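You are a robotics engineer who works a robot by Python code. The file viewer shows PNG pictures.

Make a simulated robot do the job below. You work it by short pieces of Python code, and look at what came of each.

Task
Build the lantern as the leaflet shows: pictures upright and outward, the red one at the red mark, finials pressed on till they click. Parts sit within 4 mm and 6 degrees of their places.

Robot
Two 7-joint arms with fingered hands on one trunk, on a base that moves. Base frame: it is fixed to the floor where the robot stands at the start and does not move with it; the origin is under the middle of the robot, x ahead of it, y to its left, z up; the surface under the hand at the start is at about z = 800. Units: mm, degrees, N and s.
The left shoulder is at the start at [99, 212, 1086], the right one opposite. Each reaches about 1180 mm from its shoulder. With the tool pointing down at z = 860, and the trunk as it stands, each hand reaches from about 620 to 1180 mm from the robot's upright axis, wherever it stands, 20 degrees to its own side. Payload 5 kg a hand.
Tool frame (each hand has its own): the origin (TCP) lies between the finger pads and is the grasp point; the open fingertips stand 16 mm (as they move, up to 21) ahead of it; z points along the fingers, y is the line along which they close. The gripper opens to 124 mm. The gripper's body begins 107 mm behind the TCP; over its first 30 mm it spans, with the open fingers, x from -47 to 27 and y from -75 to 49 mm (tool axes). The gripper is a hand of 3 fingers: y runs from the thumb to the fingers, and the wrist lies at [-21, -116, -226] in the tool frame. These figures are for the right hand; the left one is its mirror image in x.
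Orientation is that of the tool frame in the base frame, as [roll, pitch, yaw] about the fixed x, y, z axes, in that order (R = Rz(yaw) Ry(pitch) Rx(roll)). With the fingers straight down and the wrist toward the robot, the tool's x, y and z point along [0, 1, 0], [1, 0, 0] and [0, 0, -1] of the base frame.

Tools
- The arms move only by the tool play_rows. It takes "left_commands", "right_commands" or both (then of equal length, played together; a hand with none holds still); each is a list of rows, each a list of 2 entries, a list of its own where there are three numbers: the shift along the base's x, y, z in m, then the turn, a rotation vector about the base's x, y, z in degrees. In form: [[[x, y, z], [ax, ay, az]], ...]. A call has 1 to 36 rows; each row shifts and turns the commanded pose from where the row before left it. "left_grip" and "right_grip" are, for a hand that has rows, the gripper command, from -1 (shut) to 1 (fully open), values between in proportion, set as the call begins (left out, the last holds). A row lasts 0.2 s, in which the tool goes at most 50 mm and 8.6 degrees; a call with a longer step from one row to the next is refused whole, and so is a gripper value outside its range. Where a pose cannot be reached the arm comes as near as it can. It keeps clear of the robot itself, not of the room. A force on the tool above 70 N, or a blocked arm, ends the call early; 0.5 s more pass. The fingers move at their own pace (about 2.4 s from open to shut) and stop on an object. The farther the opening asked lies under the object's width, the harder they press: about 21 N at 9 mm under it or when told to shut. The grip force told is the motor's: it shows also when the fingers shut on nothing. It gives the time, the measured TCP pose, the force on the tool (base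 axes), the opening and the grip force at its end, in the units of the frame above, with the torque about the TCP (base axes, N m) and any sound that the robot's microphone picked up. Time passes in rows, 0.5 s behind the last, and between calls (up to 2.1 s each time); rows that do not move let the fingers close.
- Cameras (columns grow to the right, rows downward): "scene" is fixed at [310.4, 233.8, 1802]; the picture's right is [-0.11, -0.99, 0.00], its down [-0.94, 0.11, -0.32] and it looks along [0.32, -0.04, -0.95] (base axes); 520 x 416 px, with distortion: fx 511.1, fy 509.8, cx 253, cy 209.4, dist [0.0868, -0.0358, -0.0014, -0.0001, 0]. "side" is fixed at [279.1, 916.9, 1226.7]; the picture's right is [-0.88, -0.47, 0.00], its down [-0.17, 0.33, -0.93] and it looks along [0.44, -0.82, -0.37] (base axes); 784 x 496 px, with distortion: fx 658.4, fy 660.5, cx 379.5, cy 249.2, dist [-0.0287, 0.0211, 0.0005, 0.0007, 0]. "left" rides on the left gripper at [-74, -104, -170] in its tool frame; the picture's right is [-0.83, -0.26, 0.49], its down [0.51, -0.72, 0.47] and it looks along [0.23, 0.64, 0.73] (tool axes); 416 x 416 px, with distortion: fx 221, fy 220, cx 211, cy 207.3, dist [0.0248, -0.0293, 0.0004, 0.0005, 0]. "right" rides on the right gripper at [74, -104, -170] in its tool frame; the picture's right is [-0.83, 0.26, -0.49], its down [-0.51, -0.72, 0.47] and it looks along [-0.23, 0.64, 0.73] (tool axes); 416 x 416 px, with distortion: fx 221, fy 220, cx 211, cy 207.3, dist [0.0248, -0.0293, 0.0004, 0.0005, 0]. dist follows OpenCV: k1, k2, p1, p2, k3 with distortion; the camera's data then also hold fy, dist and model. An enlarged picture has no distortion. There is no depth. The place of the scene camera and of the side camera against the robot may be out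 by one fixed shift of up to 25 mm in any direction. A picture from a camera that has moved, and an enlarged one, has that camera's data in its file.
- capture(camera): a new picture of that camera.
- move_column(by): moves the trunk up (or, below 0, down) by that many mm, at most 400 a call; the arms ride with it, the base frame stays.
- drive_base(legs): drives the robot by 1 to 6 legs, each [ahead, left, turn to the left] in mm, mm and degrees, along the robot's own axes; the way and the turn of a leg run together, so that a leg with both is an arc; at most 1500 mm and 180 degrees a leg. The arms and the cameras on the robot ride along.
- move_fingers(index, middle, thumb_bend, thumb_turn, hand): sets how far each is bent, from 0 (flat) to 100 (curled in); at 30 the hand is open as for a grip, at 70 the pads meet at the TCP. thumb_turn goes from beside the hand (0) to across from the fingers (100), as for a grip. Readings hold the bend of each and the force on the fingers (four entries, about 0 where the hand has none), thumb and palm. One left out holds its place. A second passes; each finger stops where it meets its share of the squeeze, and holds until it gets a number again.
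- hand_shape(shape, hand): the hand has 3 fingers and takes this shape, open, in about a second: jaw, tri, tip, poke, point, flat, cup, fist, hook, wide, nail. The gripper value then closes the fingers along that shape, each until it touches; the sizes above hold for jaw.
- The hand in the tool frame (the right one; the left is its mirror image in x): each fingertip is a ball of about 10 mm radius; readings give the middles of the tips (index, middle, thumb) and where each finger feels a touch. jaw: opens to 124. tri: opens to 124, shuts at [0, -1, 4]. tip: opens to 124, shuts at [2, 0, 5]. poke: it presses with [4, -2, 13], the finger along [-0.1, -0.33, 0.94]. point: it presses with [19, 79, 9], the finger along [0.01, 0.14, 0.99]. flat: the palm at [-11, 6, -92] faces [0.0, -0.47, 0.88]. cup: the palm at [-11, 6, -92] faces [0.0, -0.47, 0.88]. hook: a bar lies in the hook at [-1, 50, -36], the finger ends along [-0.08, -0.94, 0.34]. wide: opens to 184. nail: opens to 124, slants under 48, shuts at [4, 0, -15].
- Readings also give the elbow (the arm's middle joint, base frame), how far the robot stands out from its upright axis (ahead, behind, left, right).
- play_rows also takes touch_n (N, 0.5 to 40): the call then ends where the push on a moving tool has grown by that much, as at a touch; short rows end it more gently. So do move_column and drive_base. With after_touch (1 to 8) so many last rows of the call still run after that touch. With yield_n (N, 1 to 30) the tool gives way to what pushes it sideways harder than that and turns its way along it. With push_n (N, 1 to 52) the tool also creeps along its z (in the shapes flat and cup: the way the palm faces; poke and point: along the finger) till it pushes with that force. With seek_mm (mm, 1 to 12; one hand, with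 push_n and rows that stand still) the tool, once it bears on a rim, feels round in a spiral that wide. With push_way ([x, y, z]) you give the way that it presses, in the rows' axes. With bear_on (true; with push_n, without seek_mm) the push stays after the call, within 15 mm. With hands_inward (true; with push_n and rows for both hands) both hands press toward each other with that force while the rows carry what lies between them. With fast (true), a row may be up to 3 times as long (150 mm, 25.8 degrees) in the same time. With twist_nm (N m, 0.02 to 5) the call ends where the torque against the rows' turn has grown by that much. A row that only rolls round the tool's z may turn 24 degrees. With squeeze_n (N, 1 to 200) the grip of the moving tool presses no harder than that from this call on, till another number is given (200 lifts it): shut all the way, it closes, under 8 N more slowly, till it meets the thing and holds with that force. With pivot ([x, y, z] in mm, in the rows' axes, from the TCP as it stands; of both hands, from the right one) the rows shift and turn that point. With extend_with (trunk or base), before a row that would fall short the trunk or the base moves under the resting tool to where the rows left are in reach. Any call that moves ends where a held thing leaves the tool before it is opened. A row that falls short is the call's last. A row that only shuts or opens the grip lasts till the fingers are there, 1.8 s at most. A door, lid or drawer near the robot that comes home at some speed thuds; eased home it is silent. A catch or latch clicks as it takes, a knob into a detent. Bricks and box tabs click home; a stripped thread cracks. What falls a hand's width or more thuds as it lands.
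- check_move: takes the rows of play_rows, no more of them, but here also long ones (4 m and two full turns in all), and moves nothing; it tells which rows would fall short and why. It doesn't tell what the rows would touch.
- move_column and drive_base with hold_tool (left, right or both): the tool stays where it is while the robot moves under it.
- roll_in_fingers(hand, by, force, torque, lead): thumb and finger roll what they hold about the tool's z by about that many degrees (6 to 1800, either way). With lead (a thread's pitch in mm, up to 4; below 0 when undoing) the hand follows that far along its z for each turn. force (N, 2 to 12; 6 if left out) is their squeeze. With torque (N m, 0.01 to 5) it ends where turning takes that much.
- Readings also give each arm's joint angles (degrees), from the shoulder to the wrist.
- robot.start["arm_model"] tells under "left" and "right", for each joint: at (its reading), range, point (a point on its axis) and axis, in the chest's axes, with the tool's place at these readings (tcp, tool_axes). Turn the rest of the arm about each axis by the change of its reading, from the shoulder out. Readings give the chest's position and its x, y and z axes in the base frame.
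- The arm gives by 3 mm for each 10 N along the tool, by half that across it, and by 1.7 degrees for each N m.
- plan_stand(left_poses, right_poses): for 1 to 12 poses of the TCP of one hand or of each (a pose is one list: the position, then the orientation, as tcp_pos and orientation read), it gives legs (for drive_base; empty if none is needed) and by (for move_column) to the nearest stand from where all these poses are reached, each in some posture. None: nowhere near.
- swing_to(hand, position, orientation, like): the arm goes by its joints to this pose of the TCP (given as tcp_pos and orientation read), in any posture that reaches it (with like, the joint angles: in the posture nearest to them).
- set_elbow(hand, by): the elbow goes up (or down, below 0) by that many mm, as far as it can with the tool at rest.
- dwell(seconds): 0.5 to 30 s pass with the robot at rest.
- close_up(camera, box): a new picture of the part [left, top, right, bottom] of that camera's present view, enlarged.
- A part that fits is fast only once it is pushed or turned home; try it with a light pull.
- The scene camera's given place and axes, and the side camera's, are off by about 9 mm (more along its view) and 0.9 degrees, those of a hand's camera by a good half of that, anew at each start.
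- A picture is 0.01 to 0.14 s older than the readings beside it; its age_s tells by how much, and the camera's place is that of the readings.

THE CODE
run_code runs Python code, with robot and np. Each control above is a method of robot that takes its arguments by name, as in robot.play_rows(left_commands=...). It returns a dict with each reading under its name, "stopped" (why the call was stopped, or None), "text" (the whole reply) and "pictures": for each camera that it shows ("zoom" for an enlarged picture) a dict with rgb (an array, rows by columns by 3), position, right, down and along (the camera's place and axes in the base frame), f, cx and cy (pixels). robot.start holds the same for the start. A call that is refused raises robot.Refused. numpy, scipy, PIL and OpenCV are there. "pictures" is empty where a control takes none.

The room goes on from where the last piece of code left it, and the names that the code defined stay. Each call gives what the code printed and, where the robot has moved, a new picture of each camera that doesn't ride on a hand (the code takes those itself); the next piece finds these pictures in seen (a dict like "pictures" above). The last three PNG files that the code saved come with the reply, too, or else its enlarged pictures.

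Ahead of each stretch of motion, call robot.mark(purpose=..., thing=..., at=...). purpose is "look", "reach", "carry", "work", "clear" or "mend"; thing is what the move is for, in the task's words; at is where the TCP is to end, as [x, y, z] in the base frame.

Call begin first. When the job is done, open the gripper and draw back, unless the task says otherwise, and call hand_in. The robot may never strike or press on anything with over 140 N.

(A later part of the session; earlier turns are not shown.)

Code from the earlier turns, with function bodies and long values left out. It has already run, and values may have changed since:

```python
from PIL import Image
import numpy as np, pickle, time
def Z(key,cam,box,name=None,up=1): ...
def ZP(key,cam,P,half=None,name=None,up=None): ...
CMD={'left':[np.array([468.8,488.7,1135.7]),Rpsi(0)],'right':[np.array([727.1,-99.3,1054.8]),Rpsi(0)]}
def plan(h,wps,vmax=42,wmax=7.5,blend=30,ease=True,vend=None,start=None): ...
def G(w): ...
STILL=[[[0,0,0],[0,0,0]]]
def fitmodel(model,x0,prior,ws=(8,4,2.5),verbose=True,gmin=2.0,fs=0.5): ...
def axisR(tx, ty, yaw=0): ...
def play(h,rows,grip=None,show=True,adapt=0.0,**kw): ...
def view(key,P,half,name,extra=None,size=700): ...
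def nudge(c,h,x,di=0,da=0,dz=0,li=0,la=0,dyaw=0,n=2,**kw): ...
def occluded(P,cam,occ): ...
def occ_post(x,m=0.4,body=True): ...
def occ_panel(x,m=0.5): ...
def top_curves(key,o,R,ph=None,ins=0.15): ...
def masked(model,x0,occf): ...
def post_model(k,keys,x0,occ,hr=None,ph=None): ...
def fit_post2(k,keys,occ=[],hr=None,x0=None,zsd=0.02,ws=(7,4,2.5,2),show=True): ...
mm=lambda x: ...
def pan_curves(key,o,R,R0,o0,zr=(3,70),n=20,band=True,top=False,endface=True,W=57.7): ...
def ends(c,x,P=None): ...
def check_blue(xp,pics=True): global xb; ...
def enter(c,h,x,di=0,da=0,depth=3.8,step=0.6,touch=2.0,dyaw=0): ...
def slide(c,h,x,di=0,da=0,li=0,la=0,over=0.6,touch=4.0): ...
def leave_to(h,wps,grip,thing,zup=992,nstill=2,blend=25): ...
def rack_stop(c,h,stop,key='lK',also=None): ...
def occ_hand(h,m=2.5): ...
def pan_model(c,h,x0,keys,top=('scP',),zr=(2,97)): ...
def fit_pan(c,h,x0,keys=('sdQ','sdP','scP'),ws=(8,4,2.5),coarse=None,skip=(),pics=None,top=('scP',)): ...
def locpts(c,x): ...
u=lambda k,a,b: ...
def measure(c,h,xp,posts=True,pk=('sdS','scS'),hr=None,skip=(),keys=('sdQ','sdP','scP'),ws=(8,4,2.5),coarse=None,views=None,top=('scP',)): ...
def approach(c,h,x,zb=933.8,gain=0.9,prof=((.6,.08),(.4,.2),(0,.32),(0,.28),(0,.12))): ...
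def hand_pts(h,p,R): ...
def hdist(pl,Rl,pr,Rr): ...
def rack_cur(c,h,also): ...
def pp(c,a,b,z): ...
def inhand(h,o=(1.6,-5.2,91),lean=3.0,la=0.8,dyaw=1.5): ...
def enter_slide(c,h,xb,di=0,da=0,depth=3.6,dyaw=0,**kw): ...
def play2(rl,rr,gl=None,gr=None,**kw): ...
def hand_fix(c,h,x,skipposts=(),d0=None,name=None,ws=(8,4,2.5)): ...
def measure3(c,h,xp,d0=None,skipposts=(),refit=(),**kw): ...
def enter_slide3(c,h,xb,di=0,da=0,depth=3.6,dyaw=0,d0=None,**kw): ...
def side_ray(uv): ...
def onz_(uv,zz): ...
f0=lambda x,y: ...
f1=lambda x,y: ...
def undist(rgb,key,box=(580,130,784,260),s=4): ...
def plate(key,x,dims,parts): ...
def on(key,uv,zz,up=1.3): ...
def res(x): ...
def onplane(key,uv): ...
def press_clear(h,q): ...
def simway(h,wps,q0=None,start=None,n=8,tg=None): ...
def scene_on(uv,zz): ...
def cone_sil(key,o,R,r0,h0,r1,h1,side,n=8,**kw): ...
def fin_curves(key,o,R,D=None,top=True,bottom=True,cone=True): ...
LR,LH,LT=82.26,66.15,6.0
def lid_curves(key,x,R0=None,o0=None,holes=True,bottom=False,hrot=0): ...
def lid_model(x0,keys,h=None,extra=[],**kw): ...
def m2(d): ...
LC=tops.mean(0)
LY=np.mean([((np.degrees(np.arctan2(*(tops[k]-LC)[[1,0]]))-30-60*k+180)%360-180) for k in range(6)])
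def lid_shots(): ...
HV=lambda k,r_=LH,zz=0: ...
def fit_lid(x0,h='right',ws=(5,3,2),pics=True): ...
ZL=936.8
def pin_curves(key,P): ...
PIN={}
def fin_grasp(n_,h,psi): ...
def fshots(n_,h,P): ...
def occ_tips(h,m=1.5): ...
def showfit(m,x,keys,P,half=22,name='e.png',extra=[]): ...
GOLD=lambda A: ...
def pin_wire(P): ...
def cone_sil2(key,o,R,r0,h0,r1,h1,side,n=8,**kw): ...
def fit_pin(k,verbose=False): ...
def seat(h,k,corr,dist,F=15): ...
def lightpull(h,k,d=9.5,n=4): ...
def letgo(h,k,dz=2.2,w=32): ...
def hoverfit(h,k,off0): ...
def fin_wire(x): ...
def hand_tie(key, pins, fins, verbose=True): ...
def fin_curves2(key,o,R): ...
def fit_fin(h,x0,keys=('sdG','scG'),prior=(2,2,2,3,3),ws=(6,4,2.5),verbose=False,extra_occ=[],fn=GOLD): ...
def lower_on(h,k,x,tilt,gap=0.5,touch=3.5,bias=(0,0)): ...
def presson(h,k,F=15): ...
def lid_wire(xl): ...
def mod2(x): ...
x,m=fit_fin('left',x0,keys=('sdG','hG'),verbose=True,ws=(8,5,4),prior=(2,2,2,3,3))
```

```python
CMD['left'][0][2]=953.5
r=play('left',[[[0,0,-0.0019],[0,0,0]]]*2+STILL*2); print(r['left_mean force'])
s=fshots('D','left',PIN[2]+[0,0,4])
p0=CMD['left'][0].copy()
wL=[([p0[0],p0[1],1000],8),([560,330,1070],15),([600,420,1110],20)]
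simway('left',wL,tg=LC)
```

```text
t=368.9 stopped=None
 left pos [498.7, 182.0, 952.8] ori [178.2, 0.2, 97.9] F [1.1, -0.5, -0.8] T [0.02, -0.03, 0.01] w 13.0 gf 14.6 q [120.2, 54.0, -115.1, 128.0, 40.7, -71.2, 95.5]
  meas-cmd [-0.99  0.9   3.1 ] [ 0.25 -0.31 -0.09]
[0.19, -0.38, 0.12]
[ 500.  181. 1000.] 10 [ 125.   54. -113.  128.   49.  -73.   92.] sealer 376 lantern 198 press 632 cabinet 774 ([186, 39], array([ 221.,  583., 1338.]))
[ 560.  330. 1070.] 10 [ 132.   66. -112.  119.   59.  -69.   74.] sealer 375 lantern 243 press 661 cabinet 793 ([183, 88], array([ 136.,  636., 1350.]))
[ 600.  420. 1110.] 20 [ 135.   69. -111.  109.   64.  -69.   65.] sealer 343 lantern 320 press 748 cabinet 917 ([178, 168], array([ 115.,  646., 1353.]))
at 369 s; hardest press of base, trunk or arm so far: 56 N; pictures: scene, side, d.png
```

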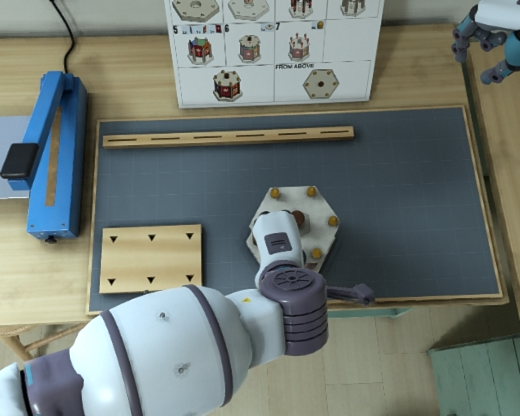

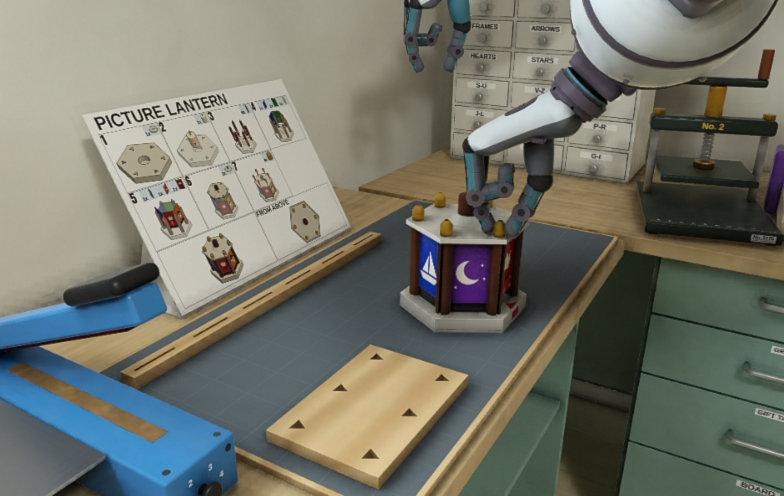

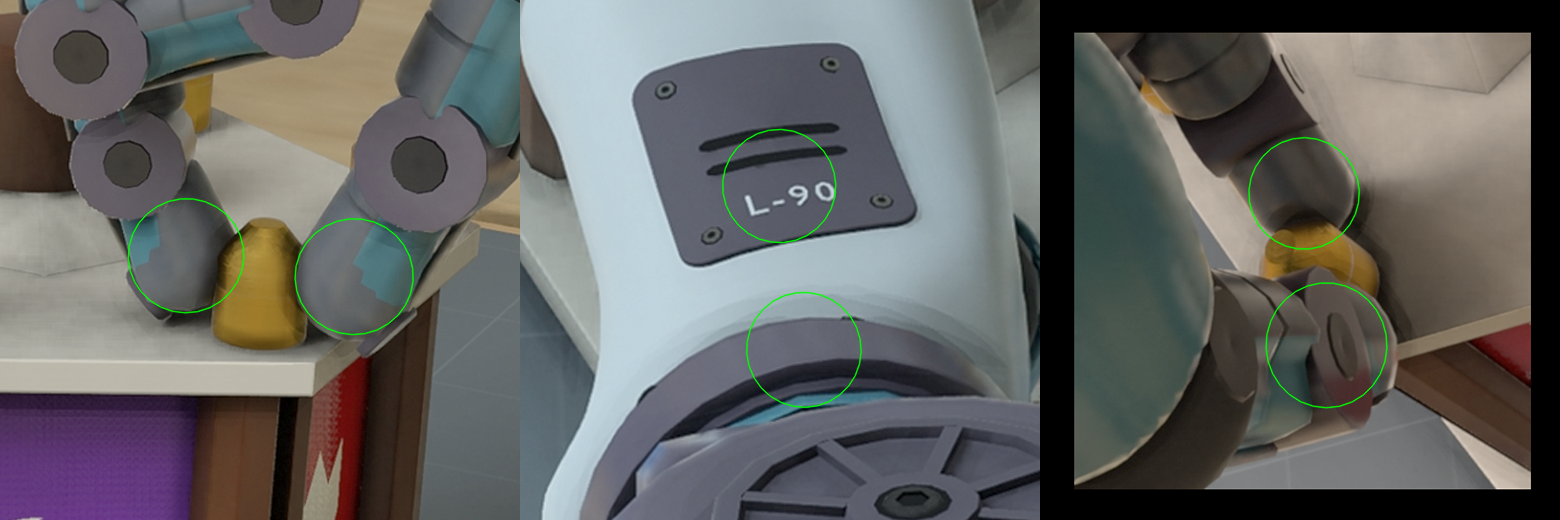

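```python
wL=[([p0[0],p0[1],1010],8),([640,370,1090],25)]
simway('left',wL,tg=LC)
robot.mark(purpose='clear',thing='finial',at=[640.,370.,1090.])
r=play('left',STILL,grip=G(32),show=False); print('open',r['left_width'],r['left_finger forces'],r['left_wrist_force'])
assert r['left_width']>22
rows,Pk,Rk=plan('left',wL,blend=30)
n1=int(np.argmax(Pk[:,2]>1005)); print(len(rows),n1,Pk[n1])
r=play('left',rows[:n1]); assert r['stopped'] is None
r=play2(rows[n1:]+STILL*2,STILL,gl=1,gr=1)
print(r['left_width'],r['right_width'])
```

```text
[ 500.  181. 1010.] 10 [ 126.   55. -113.  129.   50.  -73.   91.] sealer 376 lantern 200 press 632 cabinet 774 ([191, 36], array([ 219.,  584., 1343.]))
[ 640.  370. 1090.] 10 [ 131.   60. -111.  105.   62.  -71.   76.] sealer 341 lantern 249 press 667 cabinet 795 ([179, 125], array([ 178.,  610., 1362.]))
open 32.9 [0.4, 0.0, 0.0, 0.1, 0.0, 0.0] [0.4, 0.5, -0.5]
10 3 [ 515.5   202.38 1019.01]
t=371.8 stopped=None
 left pos [514.9, 203.6, 1019.9] ori [179.8, -0.1, 99.9] F [-0.1, -0.4, 0.2] T [-0.01, 0.01, -0.01] w 32.2 gf 0.1 q [127.6, 56.0, -112.9, 126.7, 51.9, -72.7, 89.3]
  meas-cmd [-0.6   1.22  0.89] [ 0.13 -0.18 -0.02]
t=374.0 stopped=None
 left pos [640.2, 370.0, 1092.2] ori [179.9, 0.2, 115.1] F [0.3, 0.6, -0.9] T [0.01, 0.0, 0.0] w 116.7 gf 0.0 q [132.3, 60.0, -111.3, 104.8, 62.3, -71.1, 75.7]
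t=374.0 stopped=None
 right pos [740.1, -151.0, 1101.6] ori [179.8, 0.0, 125.0] F [0.0, -0.2, -0.4] T [0.03, 0.03, -0.01] w 117.3 gf 0.0 q [130.3, 39.5, -112.8, 83.0, 100.8, -43.6, 6.9]
left meas-cmd [0.2 0.  2.2] [0.0, 0.1, 0.0, 0.1, 0.0, 0.0] [176.7, 610.8, 1361.7]
right meas-cmd [ 0.1 -1.   1.6] [0.0, 0.0, 0.0, 0.1, 0.0, 0.0] [300.8, -490.2, 1390.3]
116.7 117.3
at 374 s; hardest press of base, trunk or arm so far: 56 N; pictures: scene, side
```

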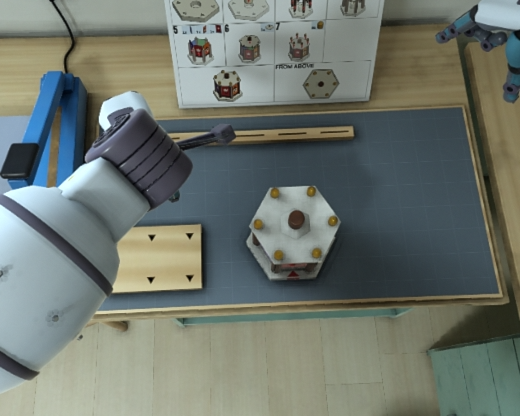

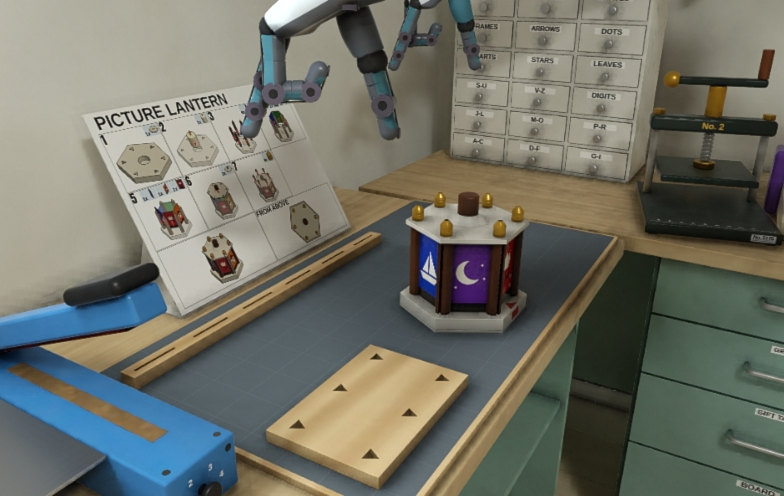

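```python
for k in range(6):
    ZP('sdG','side',PIN[k],half=65); ZP('scG','scene',PIN[k])
    x,m=fit_fin(None,[*PIN[k][:2],936.4,0,0],prior=(1.5,1.5,1,2,2),ws=(4,2.5),fn=None)
    ideal=np.array([*LC[:2],ZL])+axisR(0,0,LY)@HV(k,LH,0); print('   pin',k,'off ideal',x[:3]-ideal,'tilt',np.hypot(*x[3:5]).round(1))
ZP('scL','scene',[*LC[:2],945],half=60); ZP('sdL','side',[*LC[:2],945],half=80)
xl=np.array([*LC[:2],ZL,0,0,LY]); ex=[('cyl',np.array([*PIN[k][:2],ZL]),np.array([0,0,1.]),9.5,0,22) for k in range(6)]
m=lid_model(xl,('scL','sdL'),None,extra=ex,bottom=True,holes=False); xl,sd,f=fitmodel(m,xl,[2,2,2,2,2,2],ws=(5,3,2),verbose=False); print('lid',xl,sd)
ZP('sdA','side',[*LC[:2],885],half=125,name='a.png'); ZP('scA','scene',[*LC[:2],890],half=105,name='b.png')
Z('lf','scene',[170,0,380,110],'c.png',2)
```

```text
finial [613.88 174.96 936.69  -0.16  -0.25] sd [0.05 0.06 0.04 0.29 0.32]
   pin 0 off ideal [ 0.54 -0.56 -0.11] tilt 0.3
finial [558.08 211.12 936.77  -0.36  -0.  ] sd [0.05 0.06 0.03 0.27 0.33]
   pin 1 off ideal [ 0.33 -0.25 -0.03] tilt 0.4
finial [498.84 181.17 936.73  -0.33   0.14] sd [0.05 0.06 0.03 0.25 0.34]
   pin 2 off ideal [-0.06  0.02 -0.07] tilt 0.4
finial [495.95 115.27 936.69  -0.01  -0.56] sd [0.05 0.07 0.04 0.28 0.34]
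   pin 3 off ideal [ 0.3   0.19 -0.11] tilt 0.6
finial [551.35  78.73 936.58   0.47  -0.46] sd [0.05 0.07 0.04 0.28 0.35]
   pin 4 off ideal [ 0.1  -0.5  -0.22] tilt 0.7
finial [610.57 109.24 936.63   0.25  -0.36] sd [0.05 0.06 0.04 0.29 0.32]
   pin 5 off ideal [ 0.47 -0.21 -0.17] tilt 0.4
lid [554.94 144.85 936.82  -0.01  -0.15  -2.96] [0.03 0.04 0.03 0.02 0.02 0.05]
at 385 s; hardest press of base, trunk or arm so far: 56 N; pictures: a.png, b.png, c.png
```

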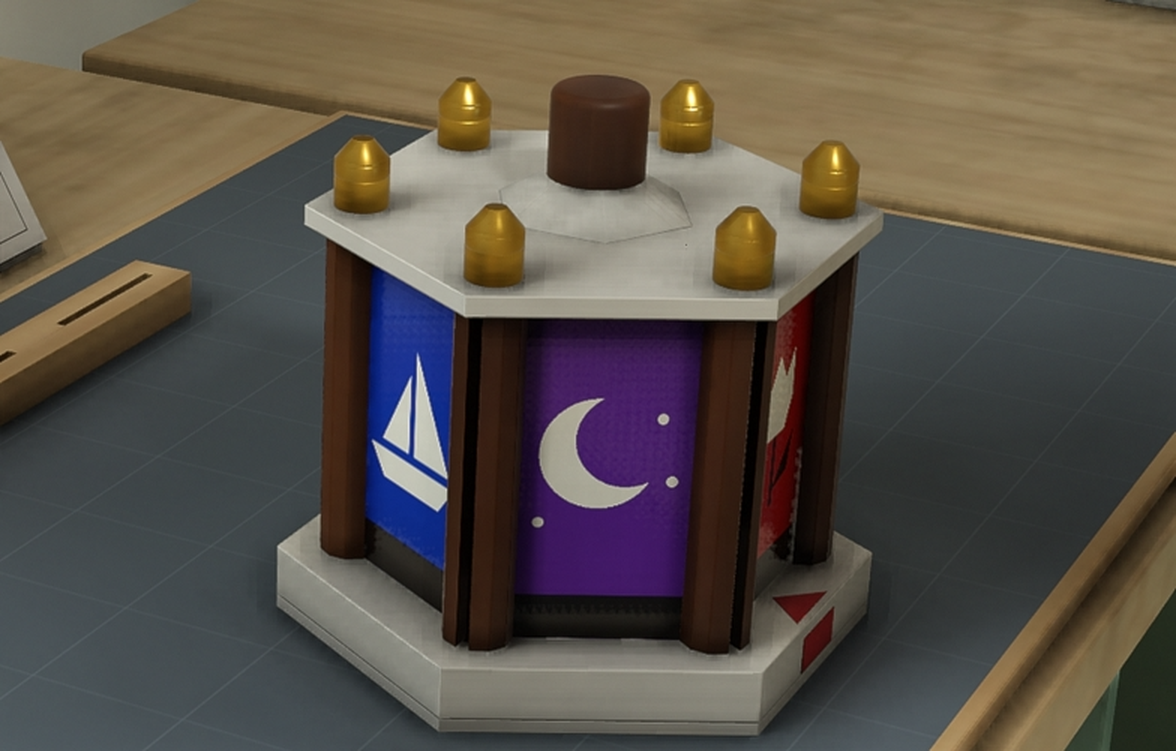

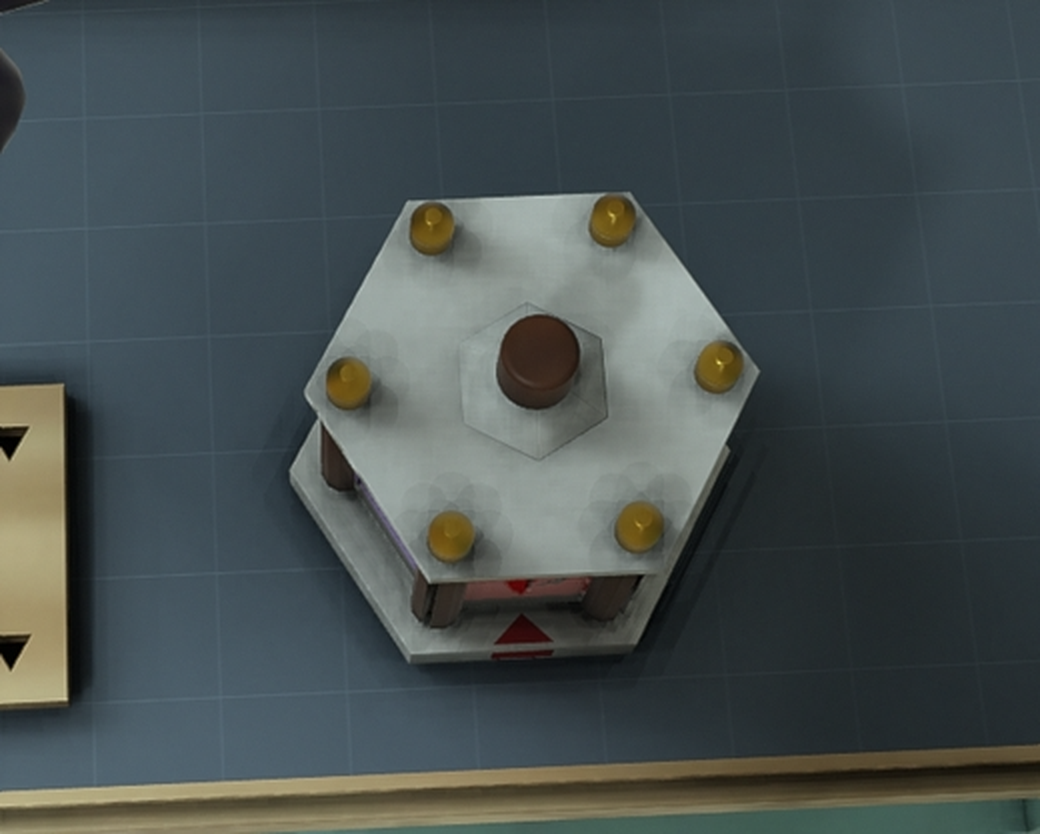

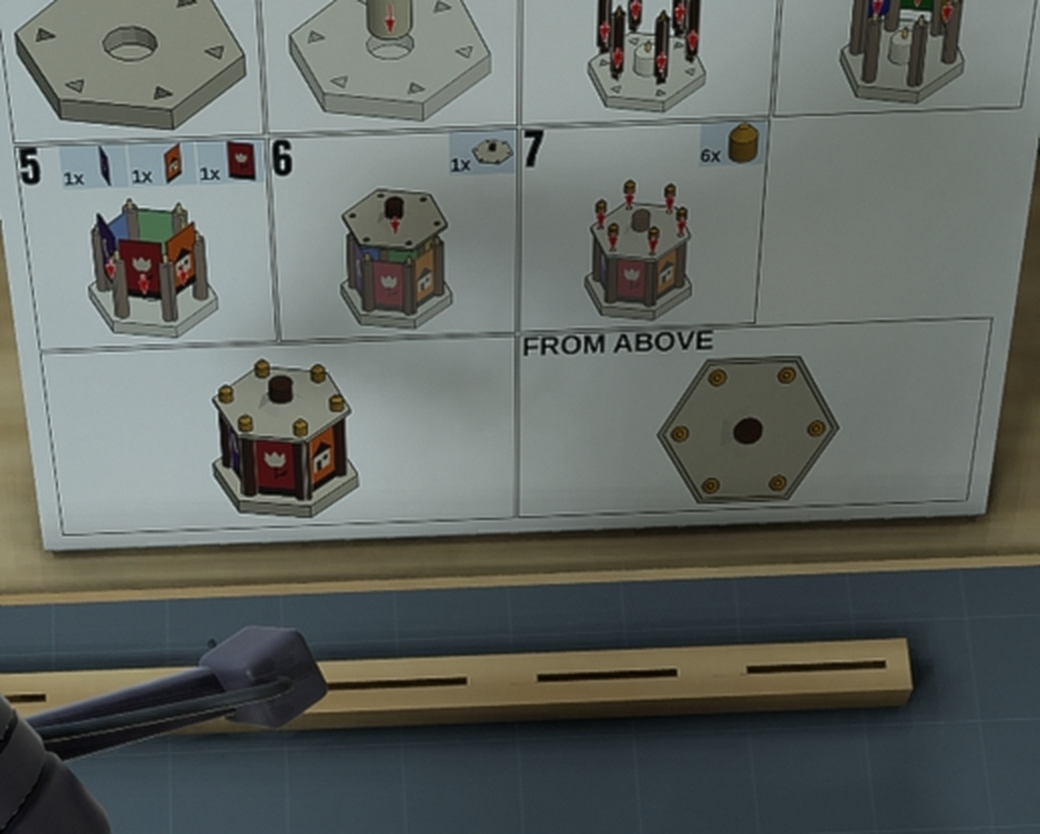

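```python
for cam,nm in (('right','a.png'),('left','b.png')):
    im=robot.capture(camera=cam)['pictures'][cam]['rgb']; Image.fromarray(im).resize((832,832),Image.LANCZOS).save(nm)
a=np.asarray(robot.start['pictures']['side']['rgb']); b=np.asarray(robot.capture(camera='side')['pictures']['side']['rgb'])
Image.fromarray(np.vstack([a,b])).save('c.png')
```

```text
at 388 s; hardest press of base, trunk or arm so far: 56 N; pictures: a.png, b.png, c.png
```

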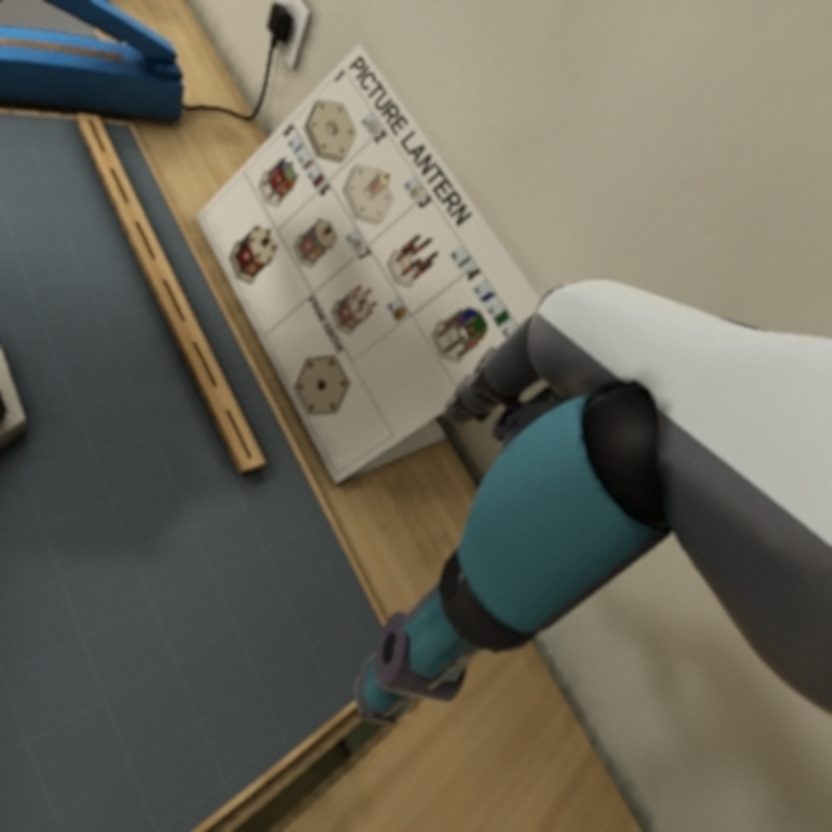

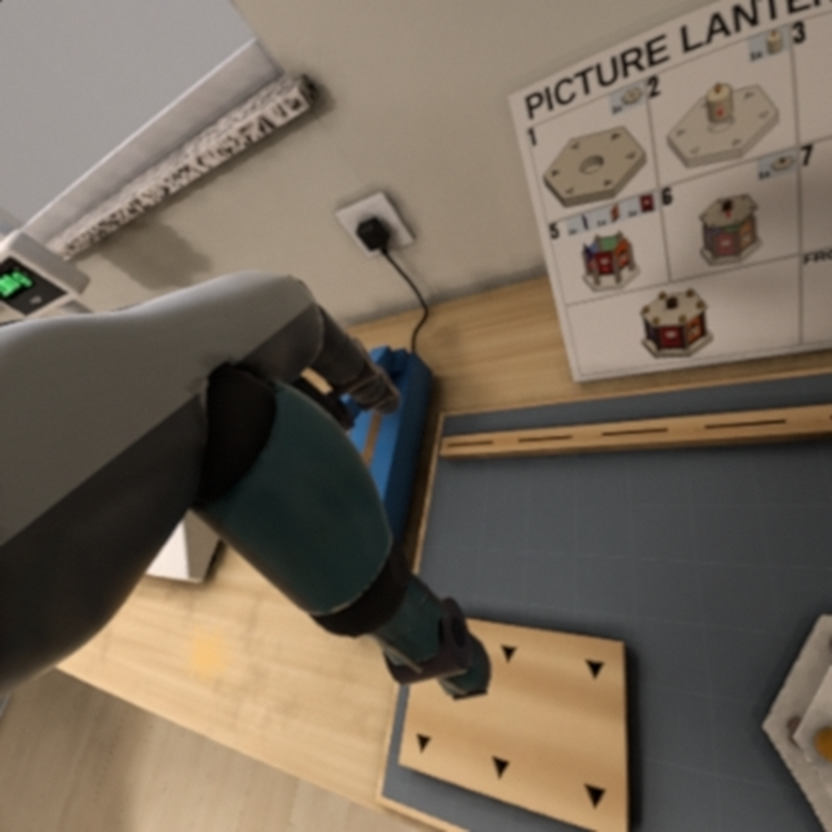

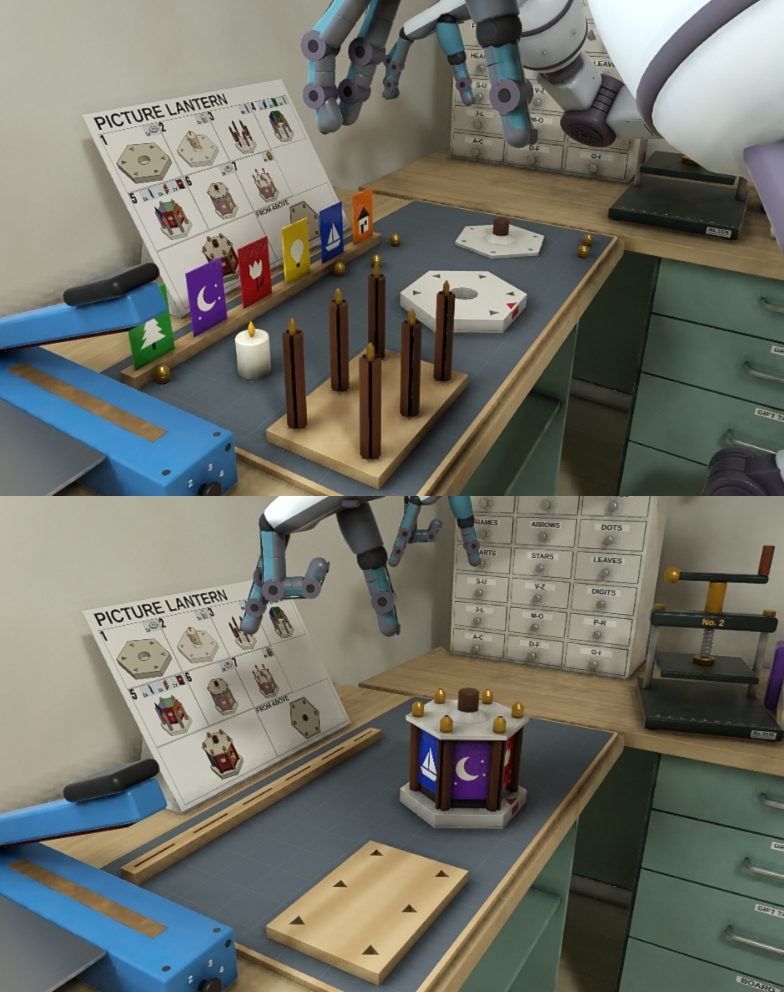

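Request:
hand_in()

```text
Handed in.
```

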